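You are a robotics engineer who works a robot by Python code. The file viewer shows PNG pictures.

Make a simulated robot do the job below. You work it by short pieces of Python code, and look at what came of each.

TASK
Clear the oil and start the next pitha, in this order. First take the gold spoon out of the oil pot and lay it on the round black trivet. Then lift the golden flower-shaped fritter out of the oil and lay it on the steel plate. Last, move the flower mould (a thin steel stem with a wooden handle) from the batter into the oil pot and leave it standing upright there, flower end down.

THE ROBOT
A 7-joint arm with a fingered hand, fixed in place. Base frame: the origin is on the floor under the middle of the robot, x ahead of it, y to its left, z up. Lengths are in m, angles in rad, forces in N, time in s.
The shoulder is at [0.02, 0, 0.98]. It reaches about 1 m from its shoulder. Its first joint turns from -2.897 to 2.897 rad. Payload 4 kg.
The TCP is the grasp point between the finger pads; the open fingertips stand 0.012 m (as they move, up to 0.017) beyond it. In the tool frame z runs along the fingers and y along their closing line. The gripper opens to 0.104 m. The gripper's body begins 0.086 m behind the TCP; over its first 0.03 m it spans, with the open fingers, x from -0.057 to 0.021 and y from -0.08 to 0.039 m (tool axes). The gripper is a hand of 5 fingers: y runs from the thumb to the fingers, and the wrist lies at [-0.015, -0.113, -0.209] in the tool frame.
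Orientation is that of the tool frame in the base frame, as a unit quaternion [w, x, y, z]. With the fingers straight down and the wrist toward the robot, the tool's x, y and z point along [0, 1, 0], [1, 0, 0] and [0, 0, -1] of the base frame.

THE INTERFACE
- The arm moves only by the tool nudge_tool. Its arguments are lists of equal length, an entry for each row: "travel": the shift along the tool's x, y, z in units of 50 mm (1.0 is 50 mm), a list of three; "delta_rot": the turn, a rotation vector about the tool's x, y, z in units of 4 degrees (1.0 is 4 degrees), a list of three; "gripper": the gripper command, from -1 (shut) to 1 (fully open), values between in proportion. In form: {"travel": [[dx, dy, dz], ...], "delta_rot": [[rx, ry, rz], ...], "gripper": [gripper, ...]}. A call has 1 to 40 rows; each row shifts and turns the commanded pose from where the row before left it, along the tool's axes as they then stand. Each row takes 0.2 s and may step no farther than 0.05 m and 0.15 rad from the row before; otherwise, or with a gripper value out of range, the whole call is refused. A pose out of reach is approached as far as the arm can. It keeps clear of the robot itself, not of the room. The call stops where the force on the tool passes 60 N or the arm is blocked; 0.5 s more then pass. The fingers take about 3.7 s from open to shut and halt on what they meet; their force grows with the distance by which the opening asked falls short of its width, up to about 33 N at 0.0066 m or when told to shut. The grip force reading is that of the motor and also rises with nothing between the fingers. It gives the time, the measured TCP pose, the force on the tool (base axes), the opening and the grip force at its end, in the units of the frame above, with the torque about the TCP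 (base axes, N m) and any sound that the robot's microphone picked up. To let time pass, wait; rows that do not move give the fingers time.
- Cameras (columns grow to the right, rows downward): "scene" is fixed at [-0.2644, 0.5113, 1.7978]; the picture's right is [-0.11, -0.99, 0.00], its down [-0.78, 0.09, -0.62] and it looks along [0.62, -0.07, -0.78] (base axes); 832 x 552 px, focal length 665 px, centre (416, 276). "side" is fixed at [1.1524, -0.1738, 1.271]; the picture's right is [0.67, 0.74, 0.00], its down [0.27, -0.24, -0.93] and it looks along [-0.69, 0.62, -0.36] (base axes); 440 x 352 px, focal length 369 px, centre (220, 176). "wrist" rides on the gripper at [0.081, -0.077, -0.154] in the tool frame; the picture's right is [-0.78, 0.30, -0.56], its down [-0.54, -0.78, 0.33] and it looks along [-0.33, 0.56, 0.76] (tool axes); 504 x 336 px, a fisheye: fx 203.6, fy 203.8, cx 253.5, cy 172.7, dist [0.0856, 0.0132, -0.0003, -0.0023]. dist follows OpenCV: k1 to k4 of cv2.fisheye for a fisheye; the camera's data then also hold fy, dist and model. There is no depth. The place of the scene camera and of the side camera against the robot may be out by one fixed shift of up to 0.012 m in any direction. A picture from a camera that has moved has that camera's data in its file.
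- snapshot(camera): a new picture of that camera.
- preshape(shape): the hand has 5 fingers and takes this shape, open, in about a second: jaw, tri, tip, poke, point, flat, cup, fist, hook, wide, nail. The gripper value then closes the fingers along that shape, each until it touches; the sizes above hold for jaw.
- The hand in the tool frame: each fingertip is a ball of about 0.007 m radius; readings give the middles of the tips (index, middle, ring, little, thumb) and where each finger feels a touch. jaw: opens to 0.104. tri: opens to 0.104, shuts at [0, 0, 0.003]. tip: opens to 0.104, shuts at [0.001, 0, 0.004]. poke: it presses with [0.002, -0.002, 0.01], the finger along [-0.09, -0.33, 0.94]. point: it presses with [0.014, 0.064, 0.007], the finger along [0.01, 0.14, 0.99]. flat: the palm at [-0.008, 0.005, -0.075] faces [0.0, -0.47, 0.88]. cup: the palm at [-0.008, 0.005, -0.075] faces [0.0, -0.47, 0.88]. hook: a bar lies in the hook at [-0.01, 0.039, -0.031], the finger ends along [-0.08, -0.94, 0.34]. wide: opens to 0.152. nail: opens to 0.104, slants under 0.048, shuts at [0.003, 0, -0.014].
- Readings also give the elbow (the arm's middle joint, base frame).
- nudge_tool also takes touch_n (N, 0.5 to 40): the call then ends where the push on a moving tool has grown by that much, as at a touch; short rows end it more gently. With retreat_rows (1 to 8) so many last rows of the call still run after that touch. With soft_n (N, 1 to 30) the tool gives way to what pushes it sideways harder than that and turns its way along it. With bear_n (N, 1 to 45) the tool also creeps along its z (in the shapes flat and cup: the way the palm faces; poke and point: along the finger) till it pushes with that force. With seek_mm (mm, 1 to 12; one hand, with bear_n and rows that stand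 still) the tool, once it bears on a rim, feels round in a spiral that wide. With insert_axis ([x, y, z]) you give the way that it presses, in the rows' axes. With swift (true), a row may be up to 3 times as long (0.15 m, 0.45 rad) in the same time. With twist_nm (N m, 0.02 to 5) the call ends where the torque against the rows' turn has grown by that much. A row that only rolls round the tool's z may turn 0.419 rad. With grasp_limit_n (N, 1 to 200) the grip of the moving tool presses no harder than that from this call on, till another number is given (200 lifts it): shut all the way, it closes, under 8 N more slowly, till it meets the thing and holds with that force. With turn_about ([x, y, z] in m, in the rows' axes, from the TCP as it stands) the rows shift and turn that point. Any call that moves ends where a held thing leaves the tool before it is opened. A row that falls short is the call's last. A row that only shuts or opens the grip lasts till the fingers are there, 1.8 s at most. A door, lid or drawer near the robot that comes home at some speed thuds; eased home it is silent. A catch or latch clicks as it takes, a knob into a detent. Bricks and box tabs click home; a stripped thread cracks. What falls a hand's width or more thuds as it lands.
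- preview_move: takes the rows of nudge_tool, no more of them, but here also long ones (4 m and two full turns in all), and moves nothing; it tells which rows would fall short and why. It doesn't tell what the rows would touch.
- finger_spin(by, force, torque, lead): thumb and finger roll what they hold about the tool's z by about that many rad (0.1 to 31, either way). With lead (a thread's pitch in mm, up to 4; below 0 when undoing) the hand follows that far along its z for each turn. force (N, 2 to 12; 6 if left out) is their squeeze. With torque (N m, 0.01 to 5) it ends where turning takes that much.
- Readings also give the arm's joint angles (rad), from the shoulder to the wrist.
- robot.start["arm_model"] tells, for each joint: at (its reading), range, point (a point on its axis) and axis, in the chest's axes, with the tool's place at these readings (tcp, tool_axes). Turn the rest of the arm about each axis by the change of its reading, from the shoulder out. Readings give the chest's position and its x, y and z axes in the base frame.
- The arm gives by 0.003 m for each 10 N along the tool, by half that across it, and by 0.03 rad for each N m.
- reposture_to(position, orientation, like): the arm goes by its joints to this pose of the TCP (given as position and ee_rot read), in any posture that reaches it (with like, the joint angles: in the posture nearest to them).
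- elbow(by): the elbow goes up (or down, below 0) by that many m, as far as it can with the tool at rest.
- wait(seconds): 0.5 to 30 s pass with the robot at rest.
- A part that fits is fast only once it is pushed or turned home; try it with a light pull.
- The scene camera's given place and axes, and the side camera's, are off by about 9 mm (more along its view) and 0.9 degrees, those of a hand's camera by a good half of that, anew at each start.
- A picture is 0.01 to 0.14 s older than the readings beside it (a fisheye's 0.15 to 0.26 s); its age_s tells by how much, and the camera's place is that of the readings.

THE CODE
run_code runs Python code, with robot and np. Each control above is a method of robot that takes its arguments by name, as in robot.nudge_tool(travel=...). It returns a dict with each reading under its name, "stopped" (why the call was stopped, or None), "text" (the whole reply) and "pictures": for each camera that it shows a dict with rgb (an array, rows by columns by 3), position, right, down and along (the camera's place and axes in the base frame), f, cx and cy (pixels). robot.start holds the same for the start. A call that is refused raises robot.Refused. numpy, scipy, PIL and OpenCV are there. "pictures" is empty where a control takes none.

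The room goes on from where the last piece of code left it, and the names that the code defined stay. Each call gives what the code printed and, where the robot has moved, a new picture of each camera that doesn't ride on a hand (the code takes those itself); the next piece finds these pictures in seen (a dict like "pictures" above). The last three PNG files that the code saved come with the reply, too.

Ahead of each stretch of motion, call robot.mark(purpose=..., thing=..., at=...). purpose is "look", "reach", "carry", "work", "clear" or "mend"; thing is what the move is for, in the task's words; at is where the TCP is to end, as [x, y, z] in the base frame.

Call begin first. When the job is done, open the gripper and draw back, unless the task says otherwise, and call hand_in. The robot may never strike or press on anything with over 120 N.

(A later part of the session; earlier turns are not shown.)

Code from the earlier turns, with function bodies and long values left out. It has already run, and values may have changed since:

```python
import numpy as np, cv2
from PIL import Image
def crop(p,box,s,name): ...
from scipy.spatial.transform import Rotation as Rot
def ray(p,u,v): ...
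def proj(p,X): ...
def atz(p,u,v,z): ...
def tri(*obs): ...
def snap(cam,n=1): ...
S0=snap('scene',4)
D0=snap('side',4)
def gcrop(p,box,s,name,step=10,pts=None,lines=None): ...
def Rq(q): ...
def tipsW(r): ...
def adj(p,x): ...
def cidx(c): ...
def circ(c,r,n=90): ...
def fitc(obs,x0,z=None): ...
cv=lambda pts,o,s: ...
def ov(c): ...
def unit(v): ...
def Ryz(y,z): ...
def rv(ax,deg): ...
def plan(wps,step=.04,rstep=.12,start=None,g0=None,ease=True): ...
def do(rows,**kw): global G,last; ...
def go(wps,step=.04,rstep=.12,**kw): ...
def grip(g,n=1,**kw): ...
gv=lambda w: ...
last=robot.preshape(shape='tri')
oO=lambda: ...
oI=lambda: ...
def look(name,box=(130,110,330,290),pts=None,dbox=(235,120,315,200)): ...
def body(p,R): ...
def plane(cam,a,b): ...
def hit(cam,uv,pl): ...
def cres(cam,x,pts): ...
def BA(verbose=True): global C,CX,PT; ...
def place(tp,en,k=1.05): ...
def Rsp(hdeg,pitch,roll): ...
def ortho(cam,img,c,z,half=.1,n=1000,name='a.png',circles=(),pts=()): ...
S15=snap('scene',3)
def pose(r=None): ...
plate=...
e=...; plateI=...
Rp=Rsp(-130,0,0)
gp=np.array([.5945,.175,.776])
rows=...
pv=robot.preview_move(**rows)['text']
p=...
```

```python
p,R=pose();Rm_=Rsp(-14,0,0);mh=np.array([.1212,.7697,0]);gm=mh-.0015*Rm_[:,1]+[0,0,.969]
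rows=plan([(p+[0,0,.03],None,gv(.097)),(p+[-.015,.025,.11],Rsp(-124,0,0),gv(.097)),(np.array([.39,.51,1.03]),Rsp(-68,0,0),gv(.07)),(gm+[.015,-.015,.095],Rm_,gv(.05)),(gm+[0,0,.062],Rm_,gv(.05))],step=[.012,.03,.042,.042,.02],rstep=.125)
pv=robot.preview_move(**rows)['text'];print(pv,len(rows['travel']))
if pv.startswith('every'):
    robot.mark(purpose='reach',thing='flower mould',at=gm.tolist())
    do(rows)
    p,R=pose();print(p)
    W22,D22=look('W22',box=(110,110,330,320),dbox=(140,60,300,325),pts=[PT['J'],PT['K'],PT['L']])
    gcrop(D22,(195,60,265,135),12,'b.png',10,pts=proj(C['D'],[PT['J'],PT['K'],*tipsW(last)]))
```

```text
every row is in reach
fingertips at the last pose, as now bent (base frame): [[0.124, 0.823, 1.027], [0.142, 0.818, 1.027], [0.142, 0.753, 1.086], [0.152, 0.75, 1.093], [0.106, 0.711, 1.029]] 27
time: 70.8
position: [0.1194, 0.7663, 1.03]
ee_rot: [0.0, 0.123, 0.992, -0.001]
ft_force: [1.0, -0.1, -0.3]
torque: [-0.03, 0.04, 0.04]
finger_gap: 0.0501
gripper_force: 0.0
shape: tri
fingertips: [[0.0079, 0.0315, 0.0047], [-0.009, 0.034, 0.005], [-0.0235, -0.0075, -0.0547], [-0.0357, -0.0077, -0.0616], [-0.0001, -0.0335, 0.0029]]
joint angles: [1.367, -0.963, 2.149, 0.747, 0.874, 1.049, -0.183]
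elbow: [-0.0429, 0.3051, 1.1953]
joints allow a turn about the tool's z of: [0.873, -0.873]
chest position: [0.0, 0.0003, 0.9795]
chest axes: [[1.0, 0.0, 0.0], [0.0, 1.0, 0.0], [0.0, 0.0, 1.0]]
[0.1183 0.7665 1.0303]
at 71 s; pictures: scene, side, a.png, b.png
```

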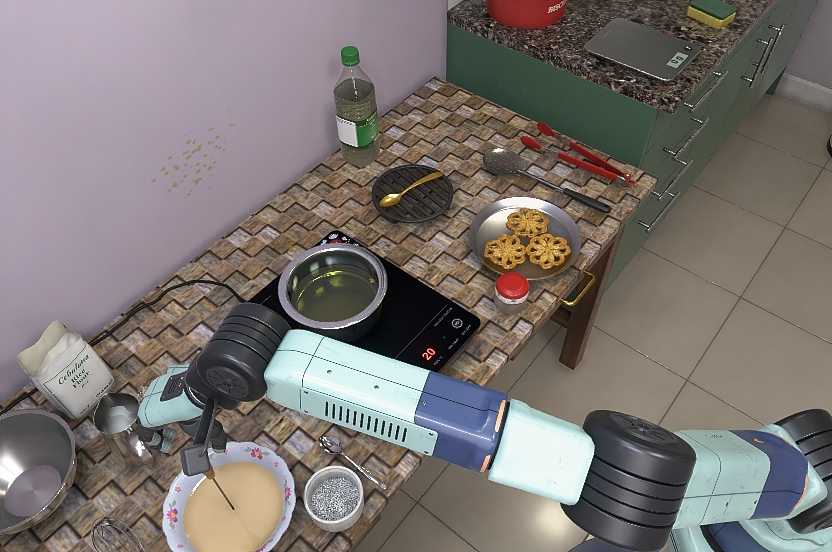

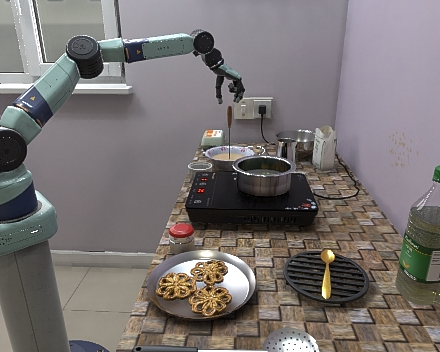

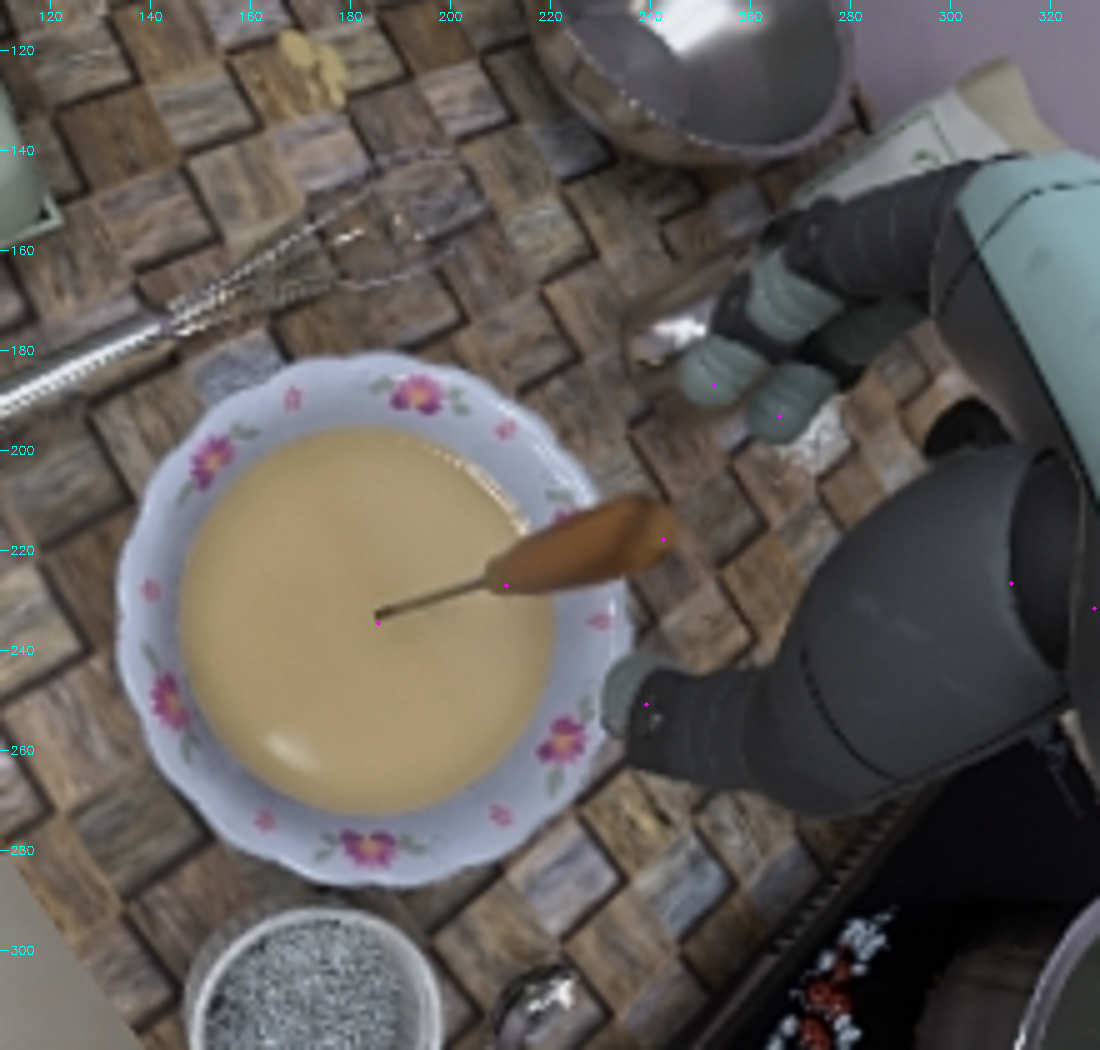

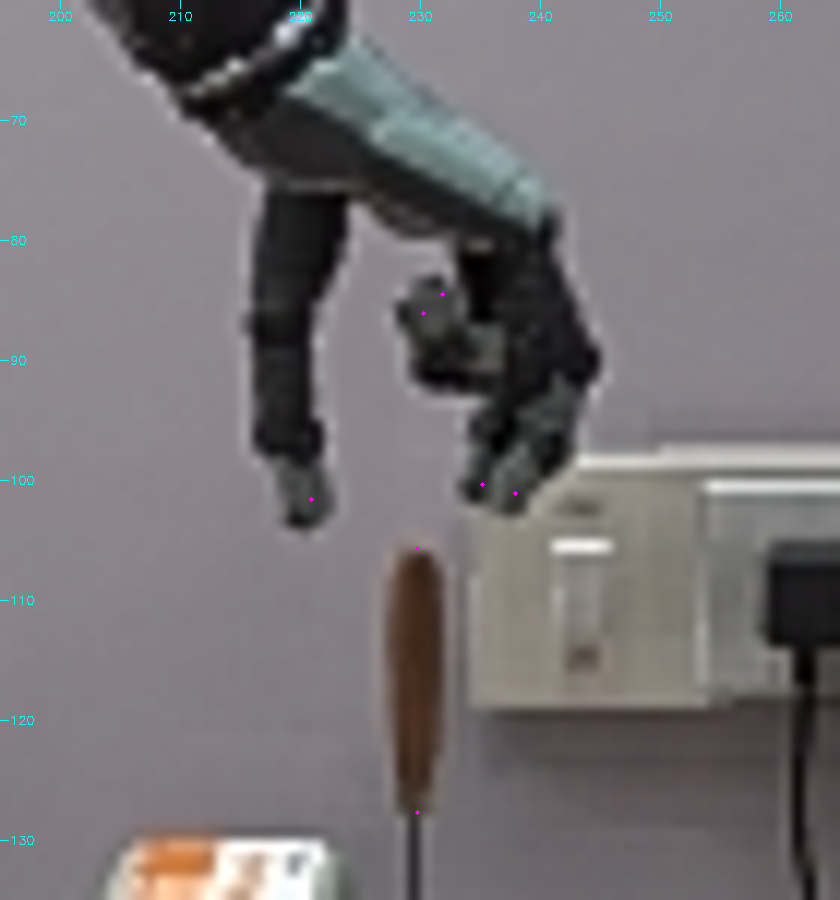

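```python
a=atz(C['W22'],241.5,216.5,1.0088);b,e=tri((C['W22'],241.5,216.5),(C['D'],230,105.75));print(a,b,e)
mh=np.array([*((a+b)/2)[:2],0]);gm=mh-.0012*Rm_[:,1]+[0,0,.971]
robot.mark(purpose='reach',thing='flower mould',at=gm.tolist())
go([(gm+[0,0,.035],Rm_,gv(.044)),(gm,Rm_,gv(.034))],step=.012)
p,R=pose();off=(mh+[0,0,p[2]]-p)@R;print('axis in tool',off)
if np.abs(off[:2]).max()<.003:
    do(dict(travel=[[0,0,0]]*5,delta_rot=[[0,0,0]]*5,gripper=[gv(.029),gv(.025),gv(.021),-1,-1]),grasp_limit_n=10)
W23,D23=look('W23',box=(160,130,340,300),dbox=(195,75,265,165))
```

```text
[0.1197 0.7706 1.0088] [0.1203 0.7711 1.0081] [0.0003, 0.0003]
time: 72.7
position: [0.1203, 0.7692, 0.9718]
ee_rot: [0.001, 0.118, 0.993, 0.003]
ft_force: [0.1, 1.1, 0.4]
torque: [0.01, 0.03, -0.04]
finger_gap: 0.035
gripper_force: 0.0
shape: tri
fingertips: [[0.0073, 0.0242, 0.0043], [-0.0094, 0.024, 0.0035], [-0.0249, -0.0072, -0.0547], [-0.0357, -0.0077, -0.0616], [-0.0002, -0.0251, 0.0033]]
joint angles: [1.337, -0.998, 2.178, 0.866, 0.918, 0.918, -0.258]
elbow: [-0.0555, 0.3128, 1.1882]
joints allow a turn about the tool's z of: [1.047, -1.047]
chest position: [0.0, 0.0003, 0.9795]
chest axes: [[1.0, 0.0, 0.0], [0.0, 1.0, 0.0], [0.0, 0.0, 1.0]]
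axis in tool [0.002  0.0015 0.    ]
time: 75.7
position: [0.1205, 0.7691, 0.9719]
ee_rot: [0.001, 0.118, 0.993, 0.003]
ft_force: [-0.1, 0.5, 0.2]
mean force: [-0.07, 0.08, 0.17]
torque: [0.03, 0.04, 0.04]
finger_gap: 0.0099
gripper_force: 8.3
shape: tri
fingertips: [[0.0088, 0.013, 0.0038], [-0.0091, 0.0107, 0.0026], [-0.0248, -0.0071, -0.0626], [-0.0356, -0.0069, -0.0692], [-0.0005, -0.0126, 0.0031]]
touch: [[0.0064, 0.0087, 0.004], [-0.0043, 0.0069, 0.0028], -, -, [0.0011, -0.0063, 0.0031]]
joint angles: [1.337, -0.998, 2.178, 0.866, 0.918, 0.92, -0.258]
elbow: [-0.0555, 0.3128, 1.1882]
joints allow a turn about the tool's z of: [1.047, -1.047]
chest position: [0.0, 0.0003, 0.9795]
chest axes: [[1.0, 0.0, 0.0], [0.0, 1.0, 0.0], [0.0, 0.0, 1.0]]
at 76 s; pictures: scene, side, a.png, b.png
```

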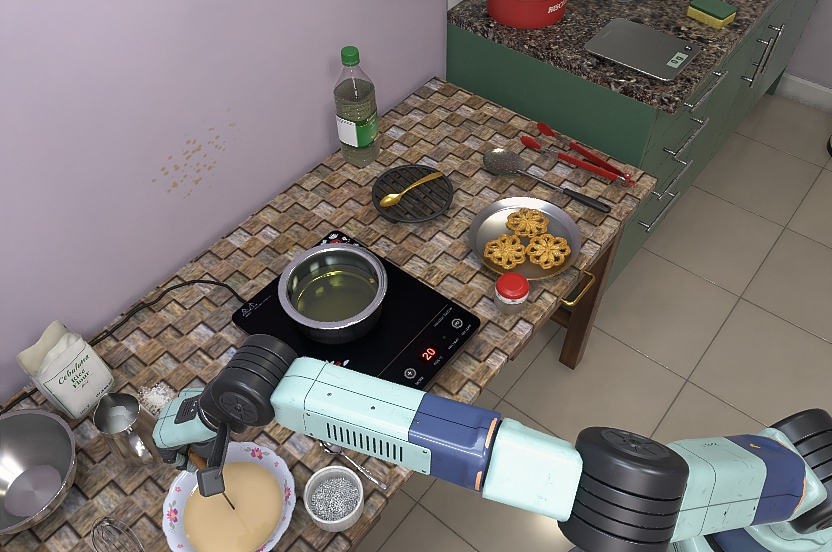

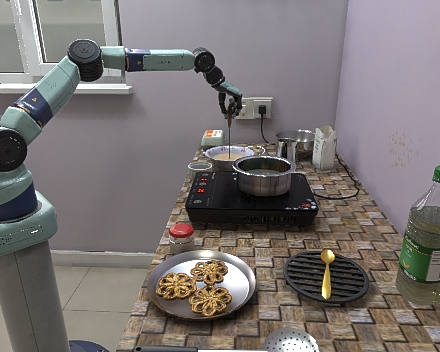

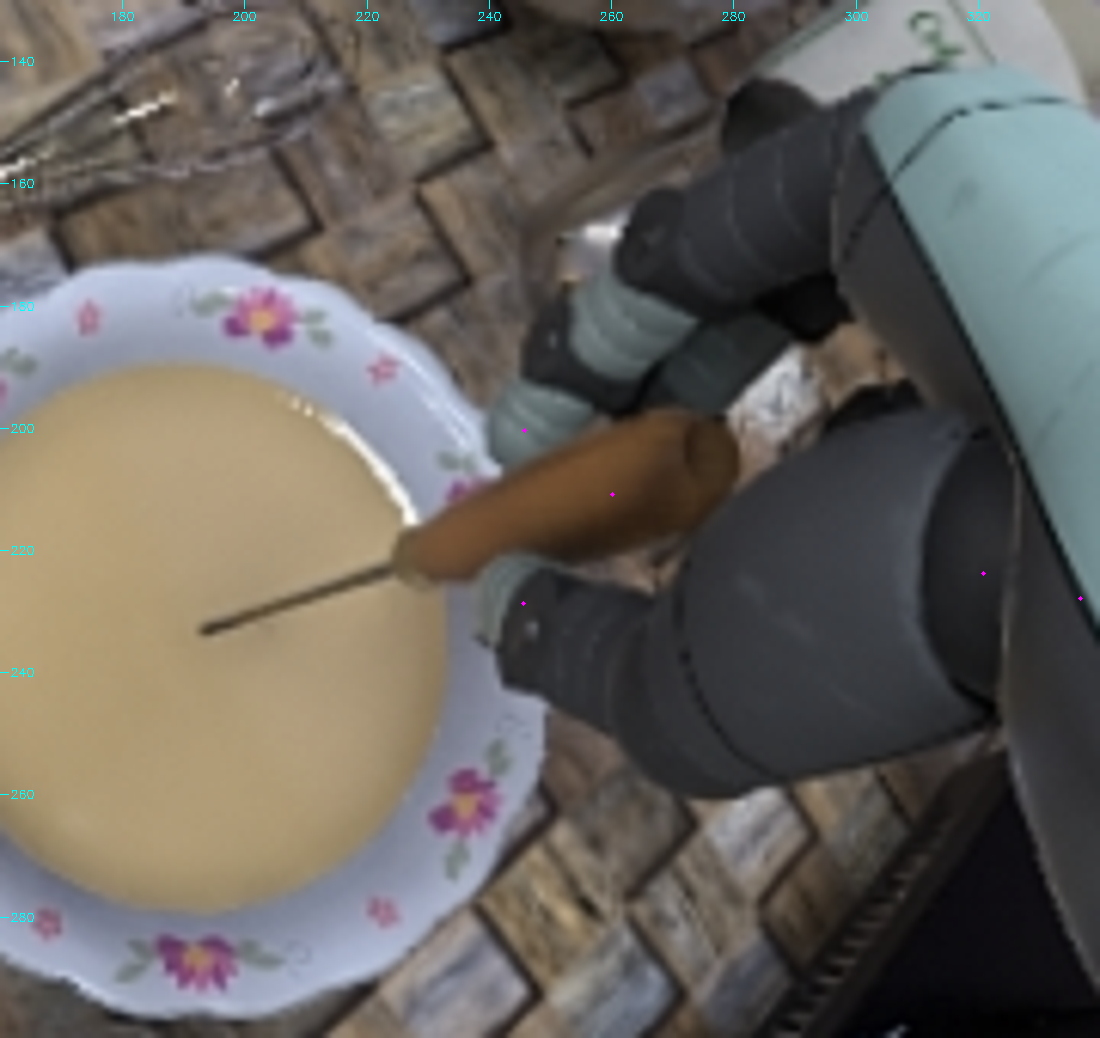

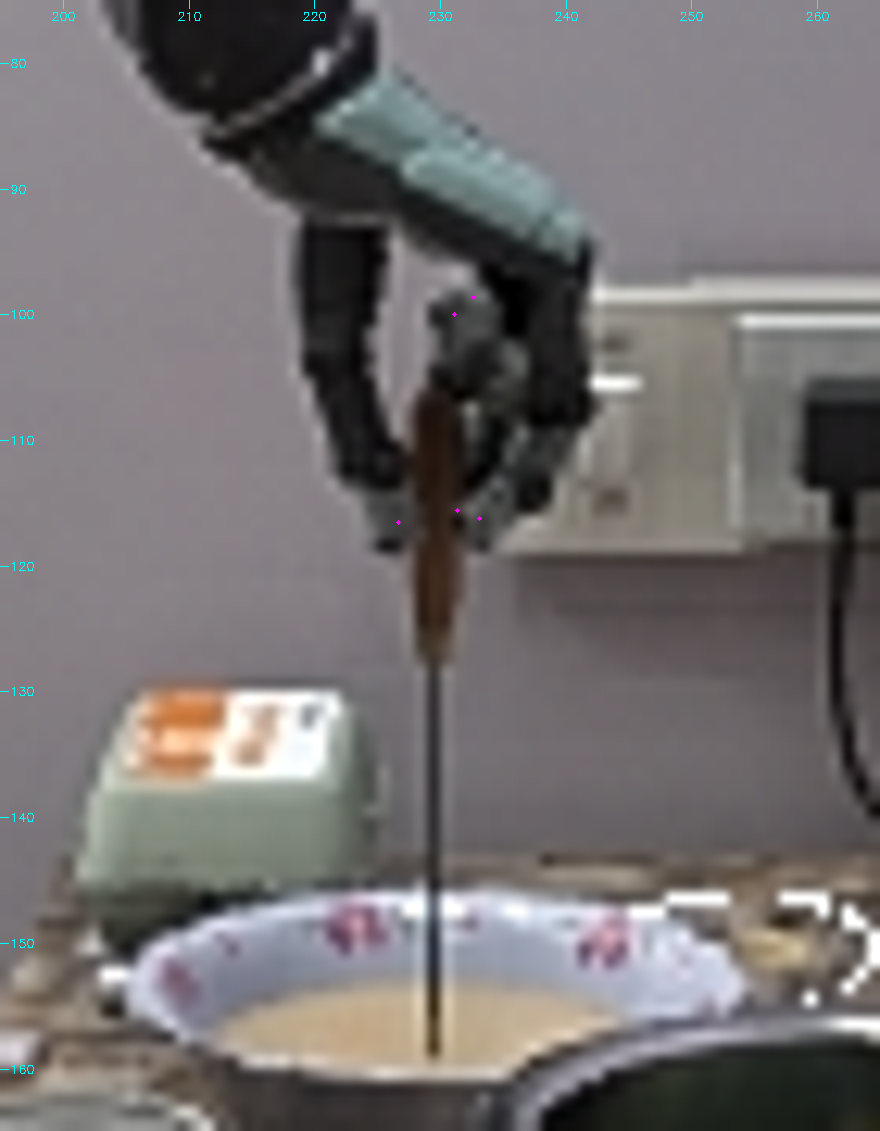

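```python
pm,Rm0=pose()
robot.mark(purpose='carry',thing='flower mould',at=[.4546,.601,1.033])
go([(pm+[0,0,.035],None),(pm+[.002,-.004,.08],None)],step=[.006,.012])
p,R=pose();print(p)
W24,D24=look('W24',box=(130,130,340,310),dbox=(195,65,265,170))
S24=snap('scene',2)
gcrop(S24,(130,390,310,552),6,'c.png',10,pts=proj(C['S'],[p+R@[0,.0015,z] for z in np.arange(.16,.22,.01)]))
```

```text
time: 78.5
position: [0.1229, 0.765, 1.0494]
ee_rot: [0.001, 0.118, 0.993, 0.003]
ft_force: [0.3, -0.4, -1.1]
torque: [0.01, -0.01, 0.01]
finger_gap: 0.0098
gripper_force: 10.3
shape: tri
fingertips: [[0.0091, 0.0121, 0.0038], [-0.0093, 0.0096, 0.0022], [-0.0249, -0.0041, -0.0648], [-0.0375, -0.0061, -0.0709], [-0.0005, -0.0126, 0.0031]]
touch: [[0.0066, 0.0099, 0.0037], [-0.0056, 0.0055, 0.0034], -, -, [0.0004, -0.0069, 0.0033]]
joint angles: [1.384, -0.955, 2.131, 0.71, 0.89, 1.084, -0.187]
elbow: [-0.0382, 0.303, 1.1975]
joints allow a turn about the tool's z of: [0.873, -0.873]
chest position: [0.0, 0.0003, 0.9795]
chest axes: [[1.0, 0.0, 0.0], [0.0, 1.0, 0.0], [0.0, 0.0, 1.0]]
[0.1224 0.7654 1.0494]
at 79 s; pictures: scene, side, a.png, b.png, c.png
```

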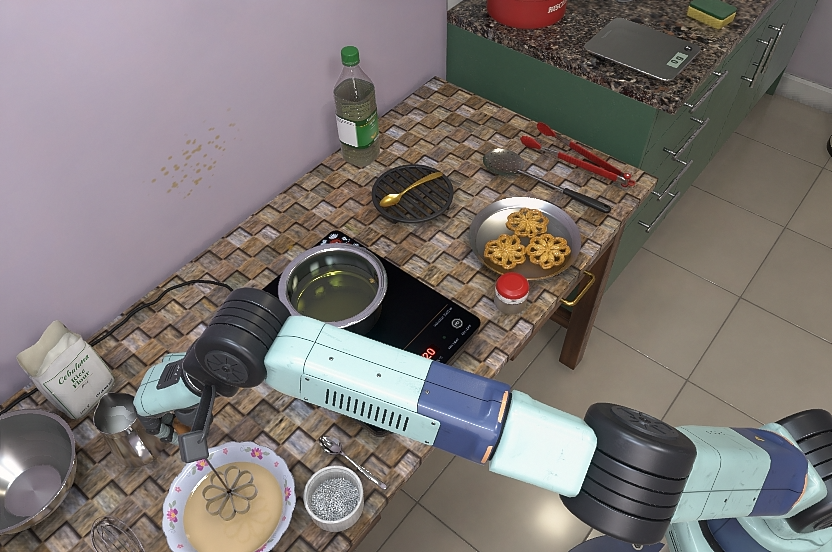

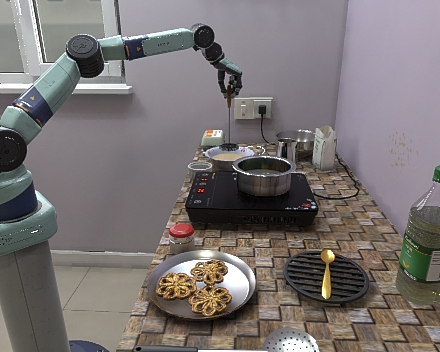

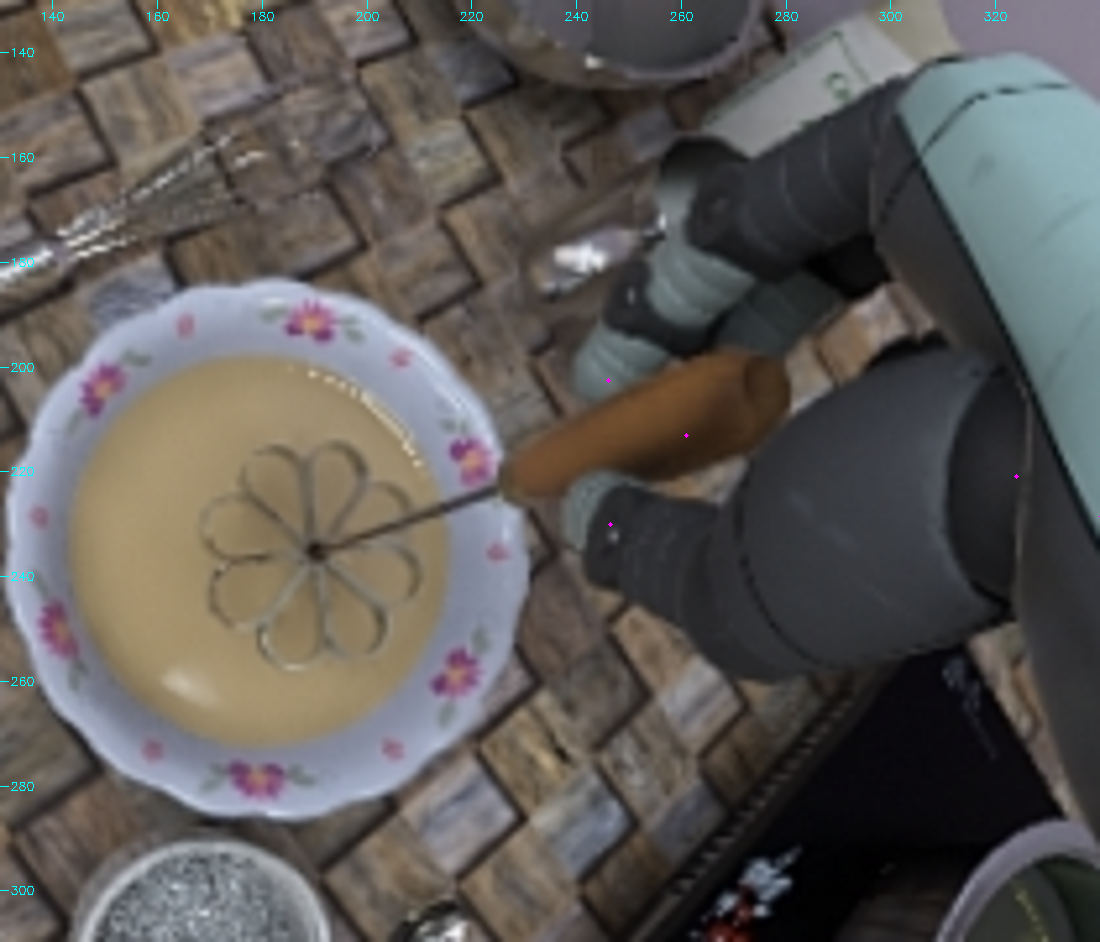

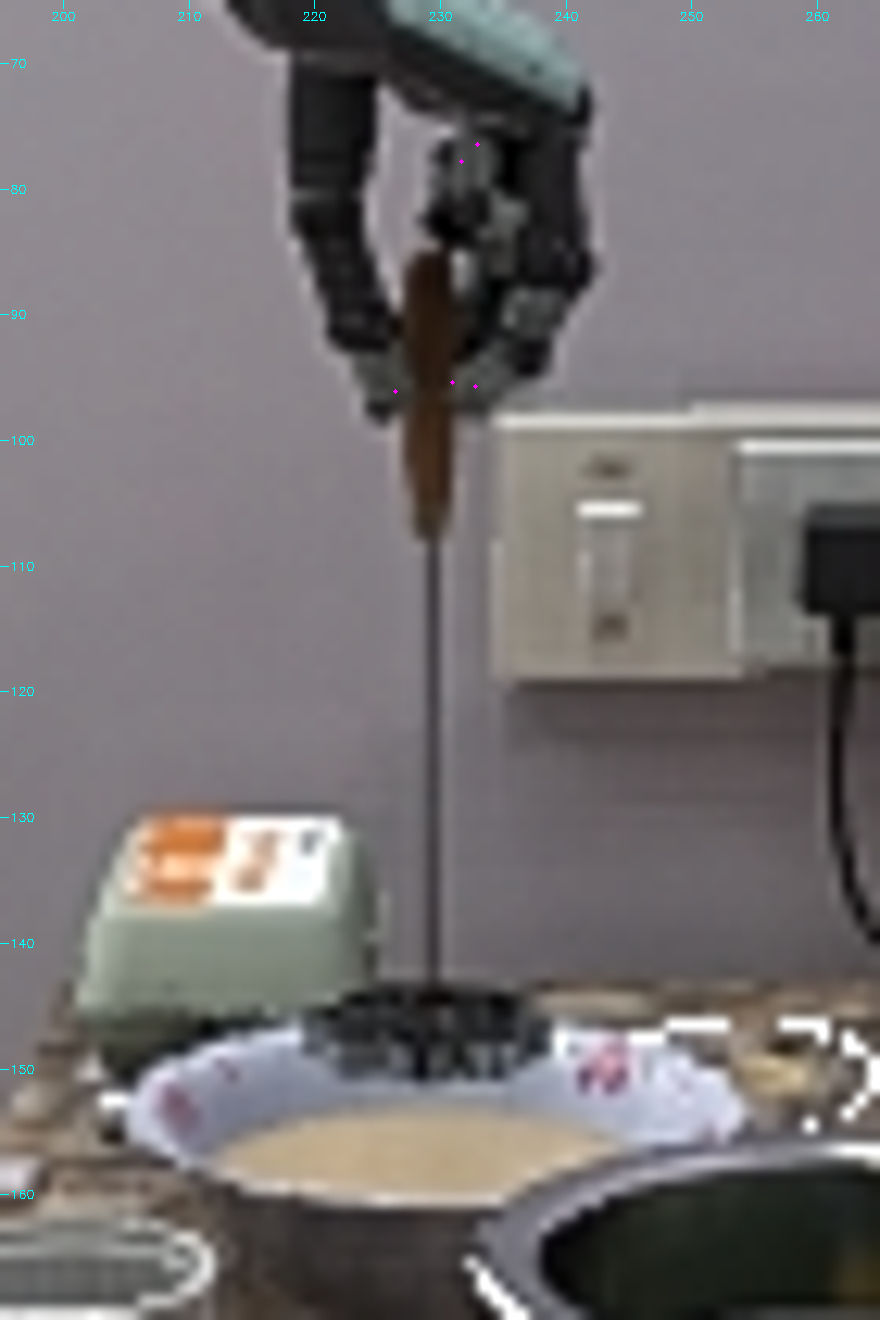

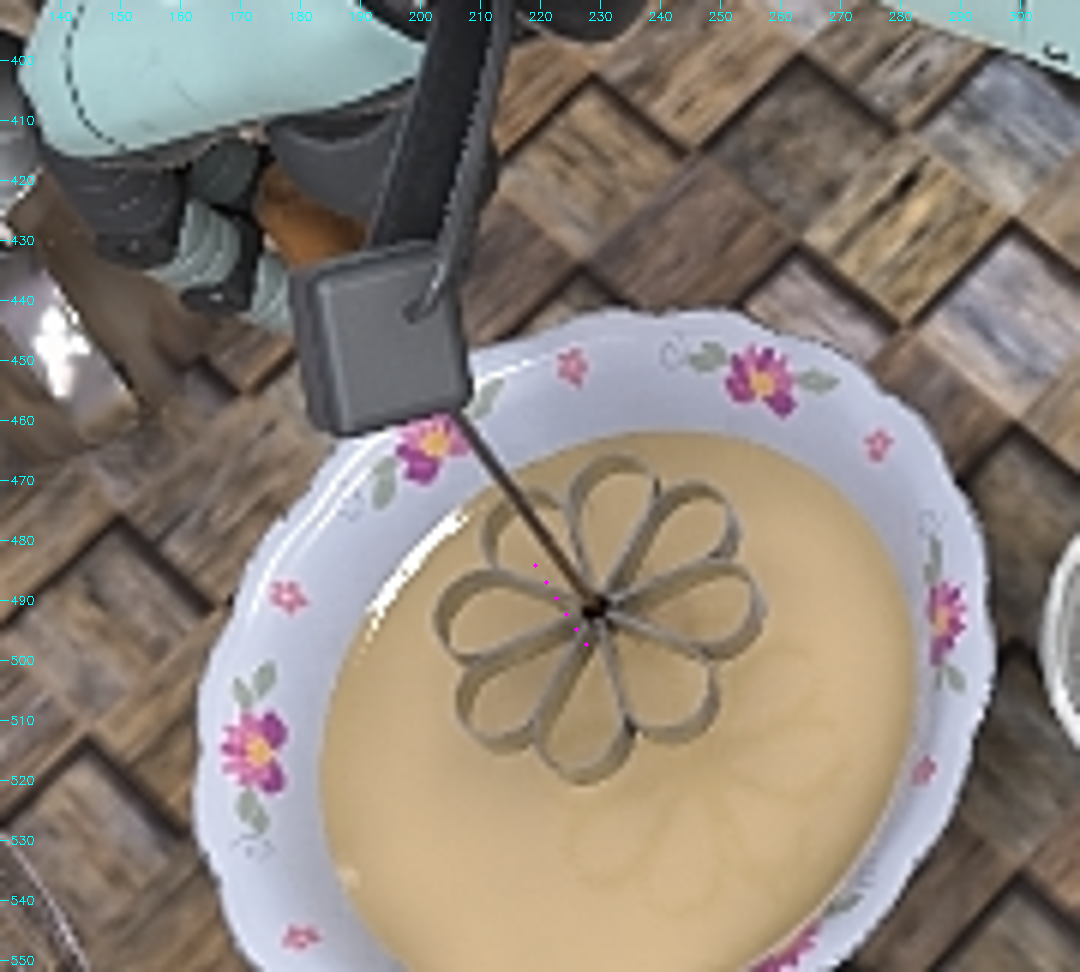

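```python
hub,e=tri((C['W24'],190.3,235),(C['S'],229.2,491.3),(C['D'],229.5,145));hubT=(hub-p)@R;print(hub,e,hubT)
gT=np.array([.0005,.001,.003]);axT=unit(hubT-gT);print(axT)
fix=Rot.from_rotvec(np.cross(axT,[0,0,1.])).as_matrix()
Rq_=Rsp(-34,0,0)@fix;print(Rq_@axT)
pc=np.array([.4545,.6012,0])-(Rq_@gT)*[1,1,0]
rows=plan([(np.array([.165,.735,1.095]),None),(np.array([.31,.665,1.138]),Rsp(-24,0,0)),(pc+[-.012,.006,1.136],Rq_),(pc+[0,0,1.112],Rq_),(pc+[0,0,1.08],Rq_)],step=[.018,.026,.024,.012,.011],rstep=.08)
pv=robot.preview_move(**rows)['text'];print(pv,len(rows['travel']))
if pv.startswith('every'):
    robot.mark(purpose='carry',thing='flower mould',at=(pc+[0,0,1.035]).tolist())
    do(rows)
    p,R=pose();print(p)
    W25,D25=look('W25',box=(130,130,340,310),dbox=(220,70,310,200),pts=[p+R@hubT])
    S25=snap('scene',2)
    gcrop(S25,(260,200,400,350),7,'c.png',10,pts=proj(C['S'],[p+R@hubT]))
```

```text
[0.1243 0.7646 0.8555] [0.002, 0.0025, 0.0016] [-0.0024 -0.0014  0.1939]
[-0.0152 -0.0128  0.9998]
[ 0. -0. -1.]
every row is in reach
fingertips at the last pose, as now bent (base frame): [[0.454, 0.615, 1.08], [0.468, 0.604, 1.08], [0.474, 0.582, 1.148], [0.483, 0.573, 1.153], [0.448, 0.59, 1.08]] 23
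time: 83.5
position: [0.4551, 0.5994, 1.0848]
ee_rot: [-0.004, 0.292, 0.956, 0.007]
ft_force: [1.0, 0.3, -0.8]
torque: [-0.01, -0.02, -0.01]
finger_gap: 0.0093
gripper_force: 10.0
shape: tri
fingertips: [[0.0091, 0.0121, 0.0038], [-0.0076, 0.0104, 0.0031], [-0.0249, -0.0041, -0.0648], [-0.0375, -0.0061, -0.0709], [-0.0005, -0.0126, 0.0031]]
touch: [[0.0058, 0.0099, 0.0043], [-0.0052, 0.007, 0.0041], -, -, [0.0014, -0.0072, 0.0032]]
joint angles: [1.857, -0.855, 2.138, 0.801, 0.948, 1.126, -0.387]
elbow: [0.0963, 0.2772, 1.2279]
joints allow a turn about the tool's z of: [1.222, -0.873]
chest position: [0.0, 0.0003, 0.9795]
chest axes: [[1.0, 0.0, 0.0], [0.0, 1.0, 0.0], [0.0, 0.0, 1.0]]
[0.4555 0.5996 1.0842]
at 84 s; pictures: scene, side, a.png, b.png, c.png
```

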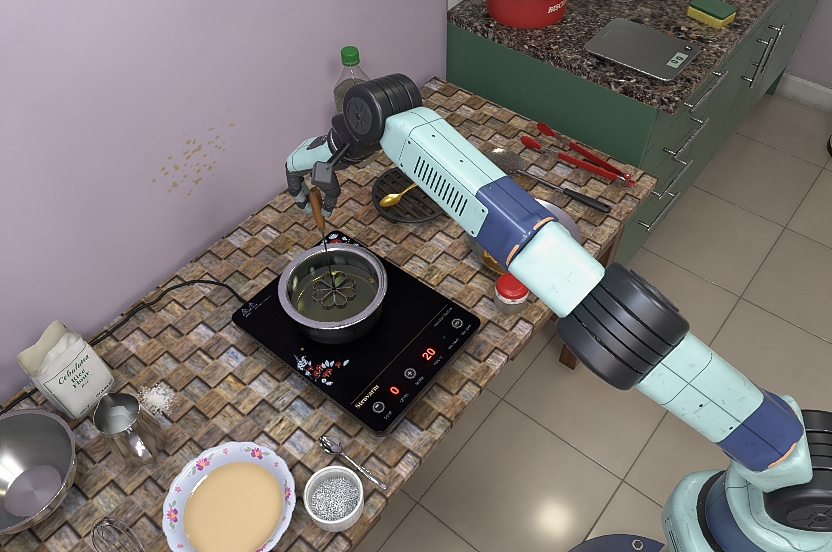

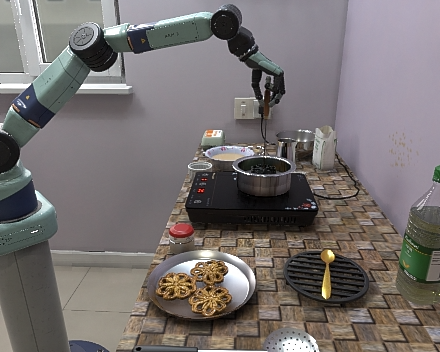

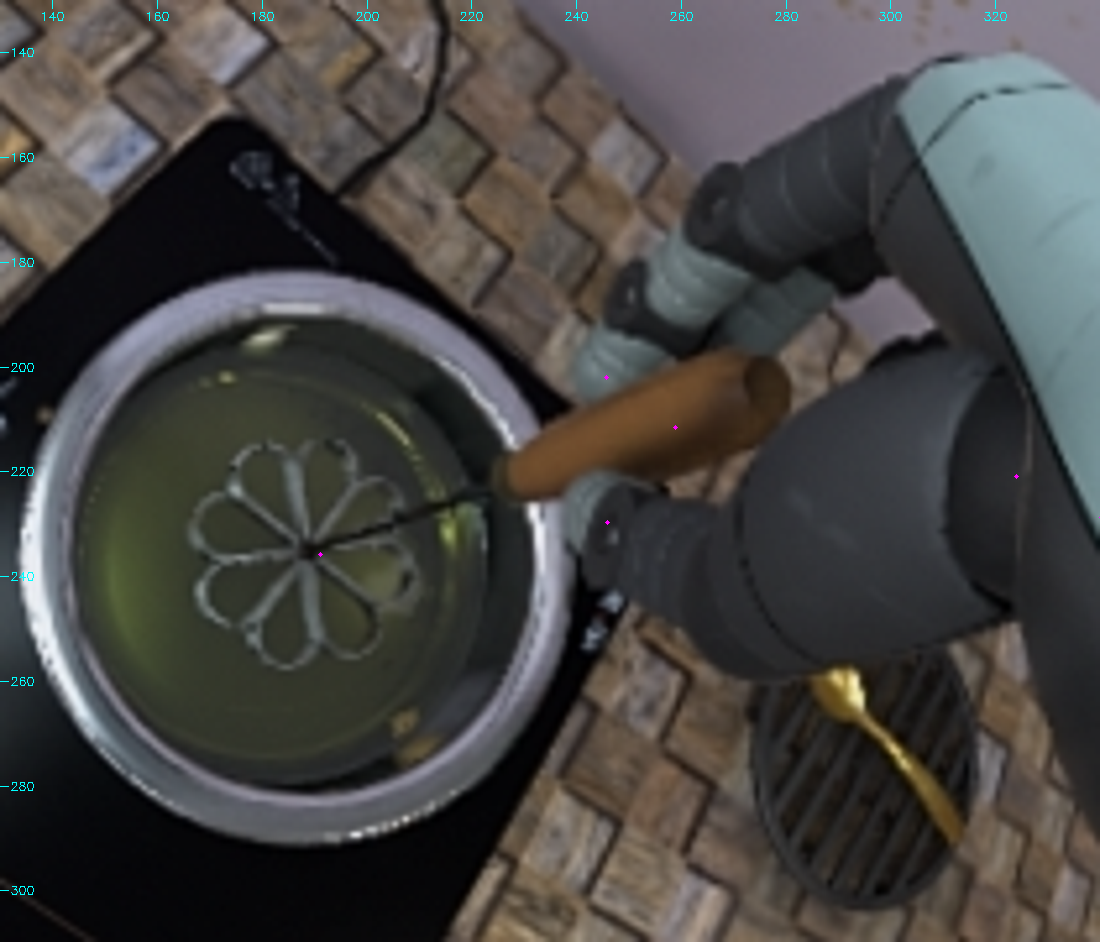

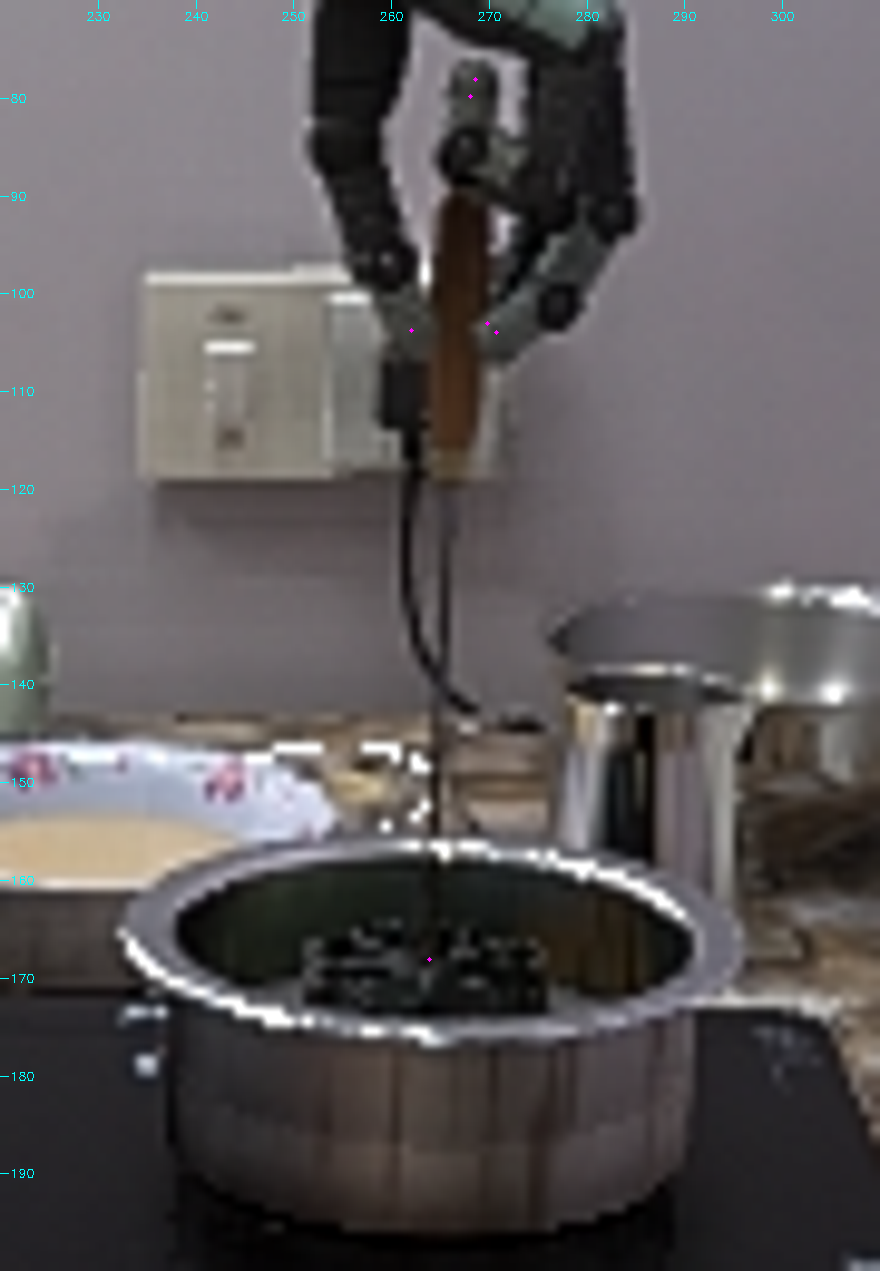

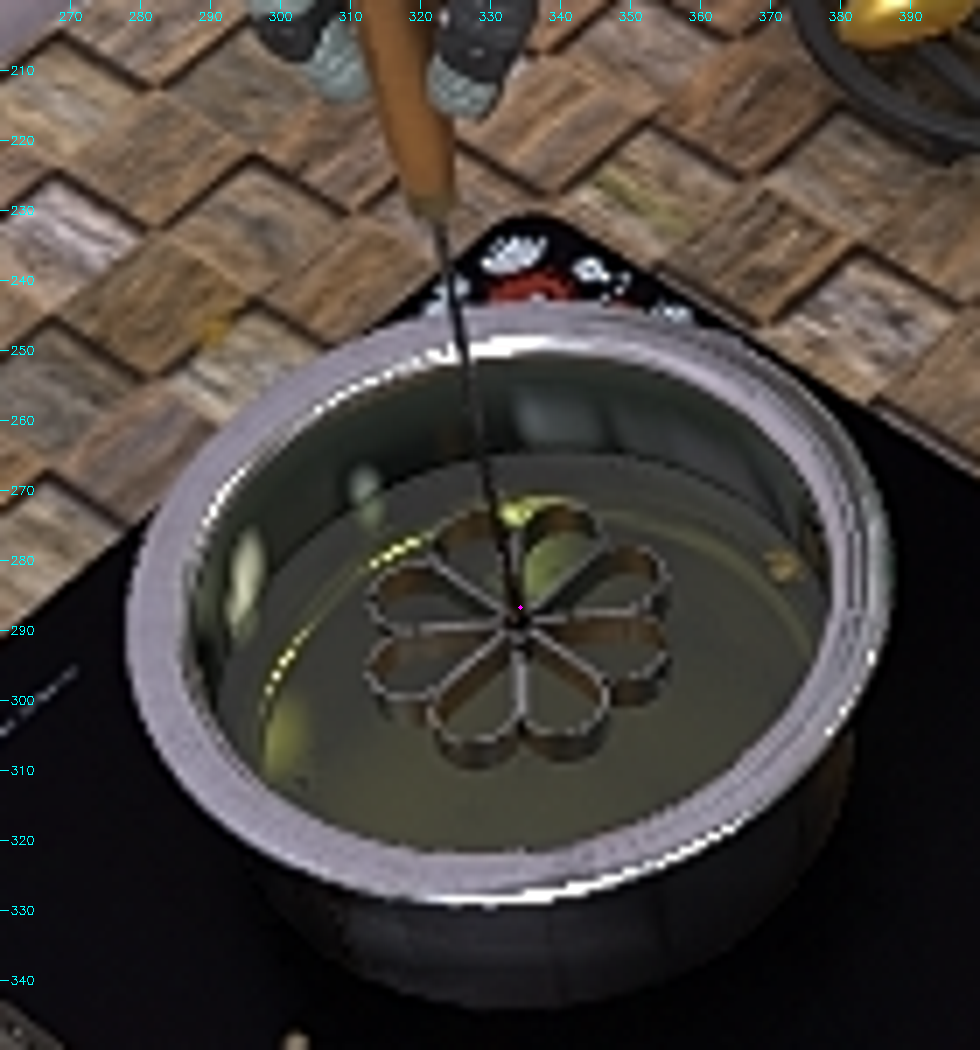

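```python
go([(np.array([p[0],p[1],1.05]),None),(np.array([p[0],p[1],1.028]),None)],step=[.005,.0025],touch_n=2.5)
if last['stopped'] and last['position'][2]<1.046:
    robot.mark(purpose='clear',thing='flower mould',at=[.36,.46,1.17])
    do(dict(travel=[[0,0,0]]*4,delta_rot=[[0,0,0]]*4,gripper=[gv(.018),gv(.026),gv(.04),gv(.06)]))
W26,D26=look('W26',box=(130,130,340,310),dbox=(220,70,310,200))
```

```text
time: 87.1
position: [0.4563, 0.6003, 1.0343]
ee_rot: [-0.004, 0.292, 0.956, 0.007]
ft_force: [-0.4, -0.7, 1.5]
torque: [0.03, 0.03, 0.01]
finger_gap: 0.0088
gripper_force: 9.6
shape: tri
fingertips: [[0.0091, 0.0121, 0.0038], [-0.0097, 0.0101, 0.0045], [-0.0249, -0.0041, -0.0648], [-0.0375, -0.0061, -0.0709], [0.0005, -0.0131, 0.0028]]
touch: [[0.0059, 0.0086, 0.0042], [-0.0043, 0.0067, 0.0041], -, -, [0.0016, -0.0068, 0.0032]]
joint angles: [1.815, -0.873, 2.152, 0.929, 0.979, 1.019, -0.457]
elbow: [0.0888, 0.2833, 1.2232]
joints allow a turn about the tool's z of: [1.396, -1.047]
chest position: [0.0, 0.0003, 0.9795]
chest axes: [[1.0, 0.0, 0.0], [0.0, 1.0, 0.0], [0.0, 0.0, 1.0]]
stopped in row 15: the force on the tool changed by as much as was asked; the commanded pose now lies on the row's line, as far along as the tool got
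time: 89.7
position: [0.4565, 0.6003, 1.034]
ee_rot: [-0.004, 0.292, 0.956, 0.007]
ft_force: [-0.9, 0.1, 0.5]
mean force: [-0.12, 0.13, 0.3]
torque: [-0.02, -0.01, -0.04]
finger_gap: 0.0589
gripper_force: 0.1
shape: tri
fingertips: [[0.0077, 0.0371, 0.0045], [-0.0081, 0.0373, 0.0045], [-0.0246, -0.0068, -0.0557], [-0.0366, -0.0081, -0.0619], [0.0002, -0.0378, 0.0031]]
joint angles: [1.815, -0.874, 2.152, 0.929, 0.979, 1.019, -0.457]
elbow: [0.0888, 0.2833, 1.2232]
joints allow a turn about the tool's z of: [1.396, -1.047]
chest position: [0.0, 0.0003, 0.9795]
chest axes: [[1.0, 0.0, 0.0], [0.0, 1.0, 0.0], [0.0, 0.0, 1.0]]
at 90 s; pictures: scene, side, a.png, b.png
```

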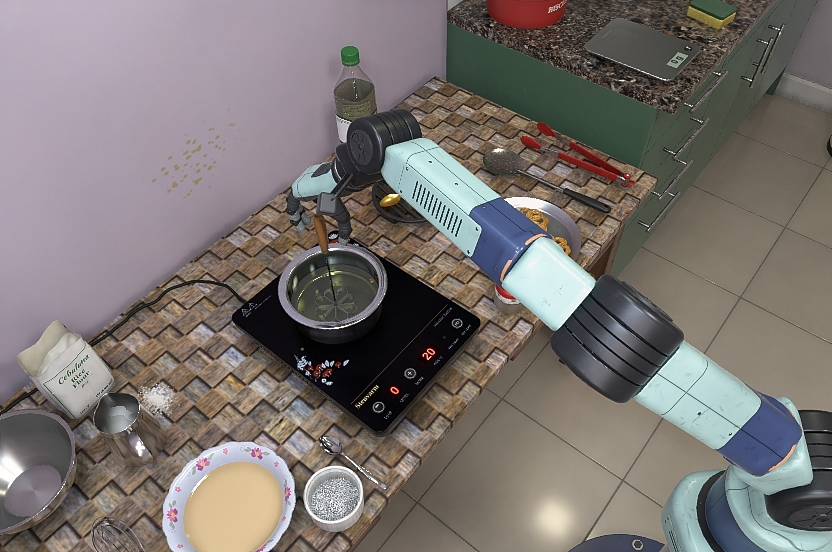

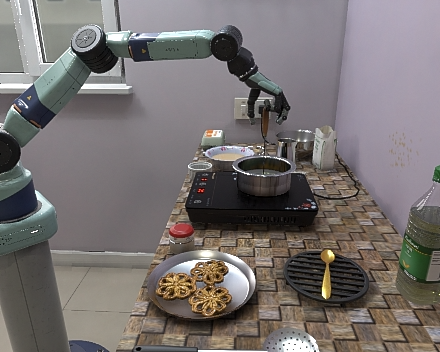

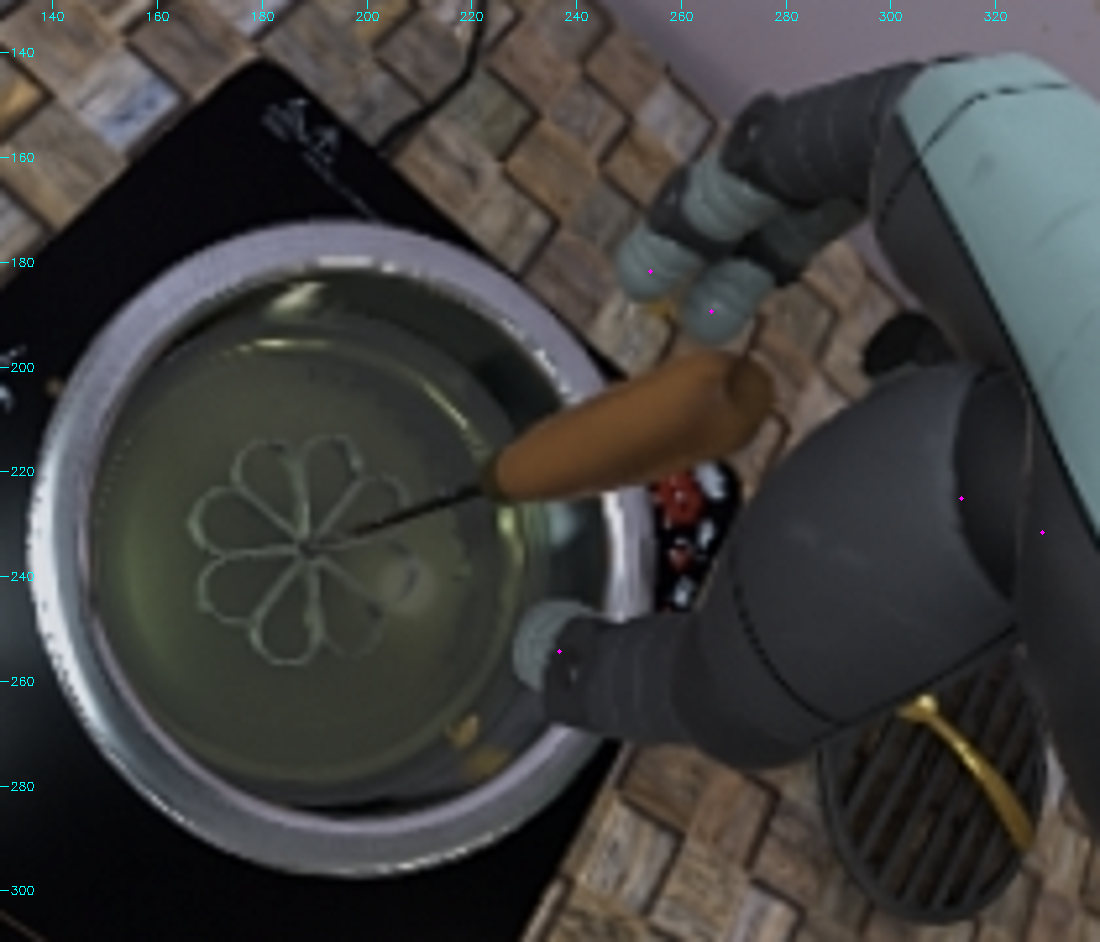

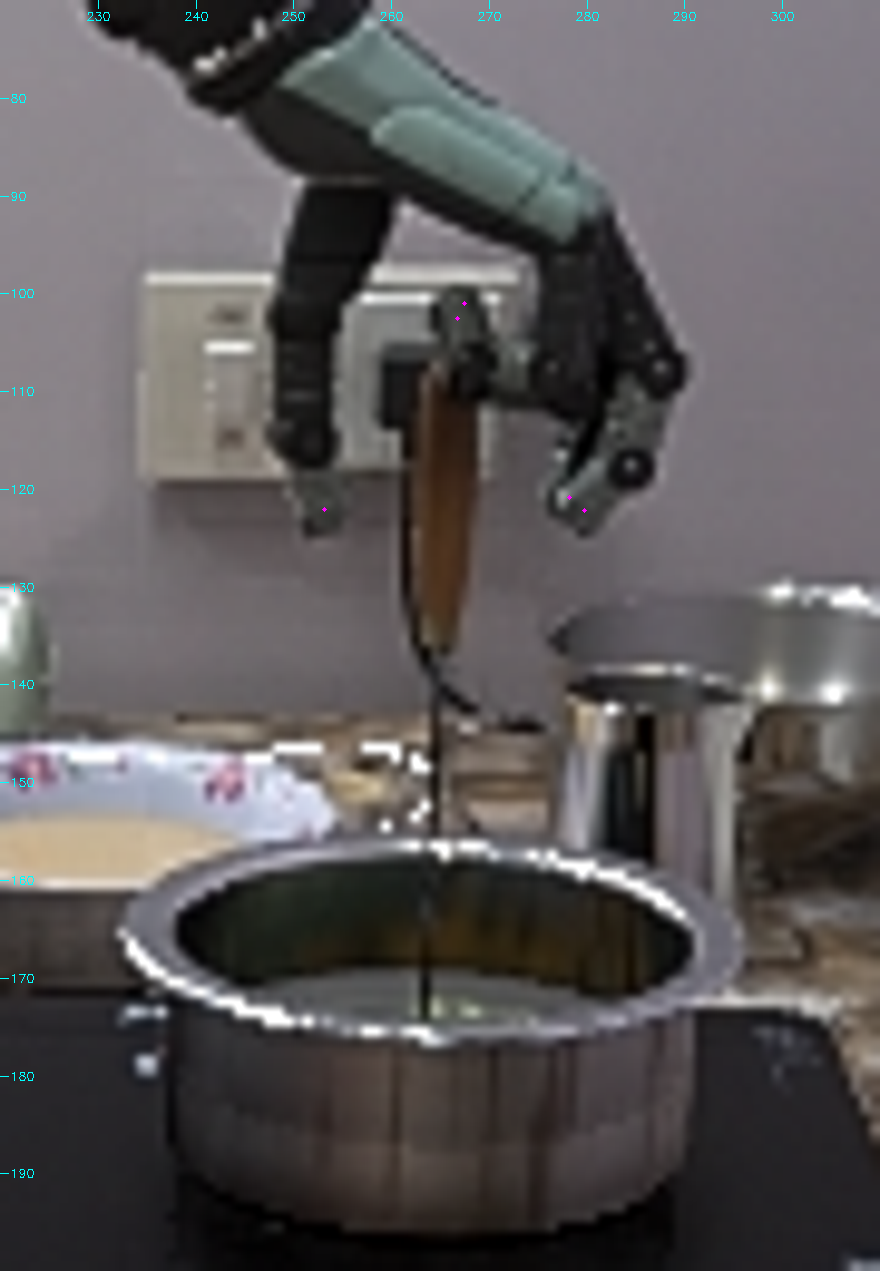

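```python
p,R=pose()
robot.mark(purpose='clear',thing='flower mould',at=[.25,.30,1.18])
go([(p+[.001,-.001,.05],None,gv(.085)),(p+[0,-.003,.09],None,1),(np.array([.38,.49,1.17]),Rsp(-40,0,0),1),(np.array([.25,.30,1.18]),Rsp(-48,0,0),1)],step=[.015,.025,.04,.04])
SF=snap('scene',4);DF=snap('side',4)
gcrop(SF,(220,130,640,450),3,'a.png',0);gcrop(DF,(130,90,400,335),4,'b.png',0)
df=np.abs(SF['rgb'].astype(int)-S0['rgb']).max(2);Image.fromarray(np.clip(df*4,0,255).astype(np.uint8)).resize((1248,828)).save('c.png')
```

```text
time: 93.8
position: [0.2466, 0.3007, 1.1768]
ee_rot: [0.001, 0.408, 0.913, 0.002]
ft_force: [0.1, 0.0, 0.0]
torque: [0.04, -0.01, 0.01]
finger_gap: 0.0978
gripper_force: 0.1
shape: tri
fingertips: [[0.0093, 0.0581, 0.0032], [-0.0082, 0.0585, 0.0043], [-0.0246, -0.0068, -0.0557], [-0.0366, -0.0081, -0.0619], [0.0009, -0.0606, 0.0009]]
joint angles: [0.447, -0.609, 0.764, 1.763, 0.674, 1.222, -0.412]
elbow: [-0.1759, 0.0956, 1.2912]
joints allow a turn about the tool's z of: [1.92, 0.0]
chest position: [0.0, 0.0003, 0.9795]
chest axes: [[1.0, 0.0, 0.0], [0.0, 1.0, 0.0], [0.0, 0.0, 1.0]]
at 99 s; pictures: scene, side, a.png, b.png, c.png
```

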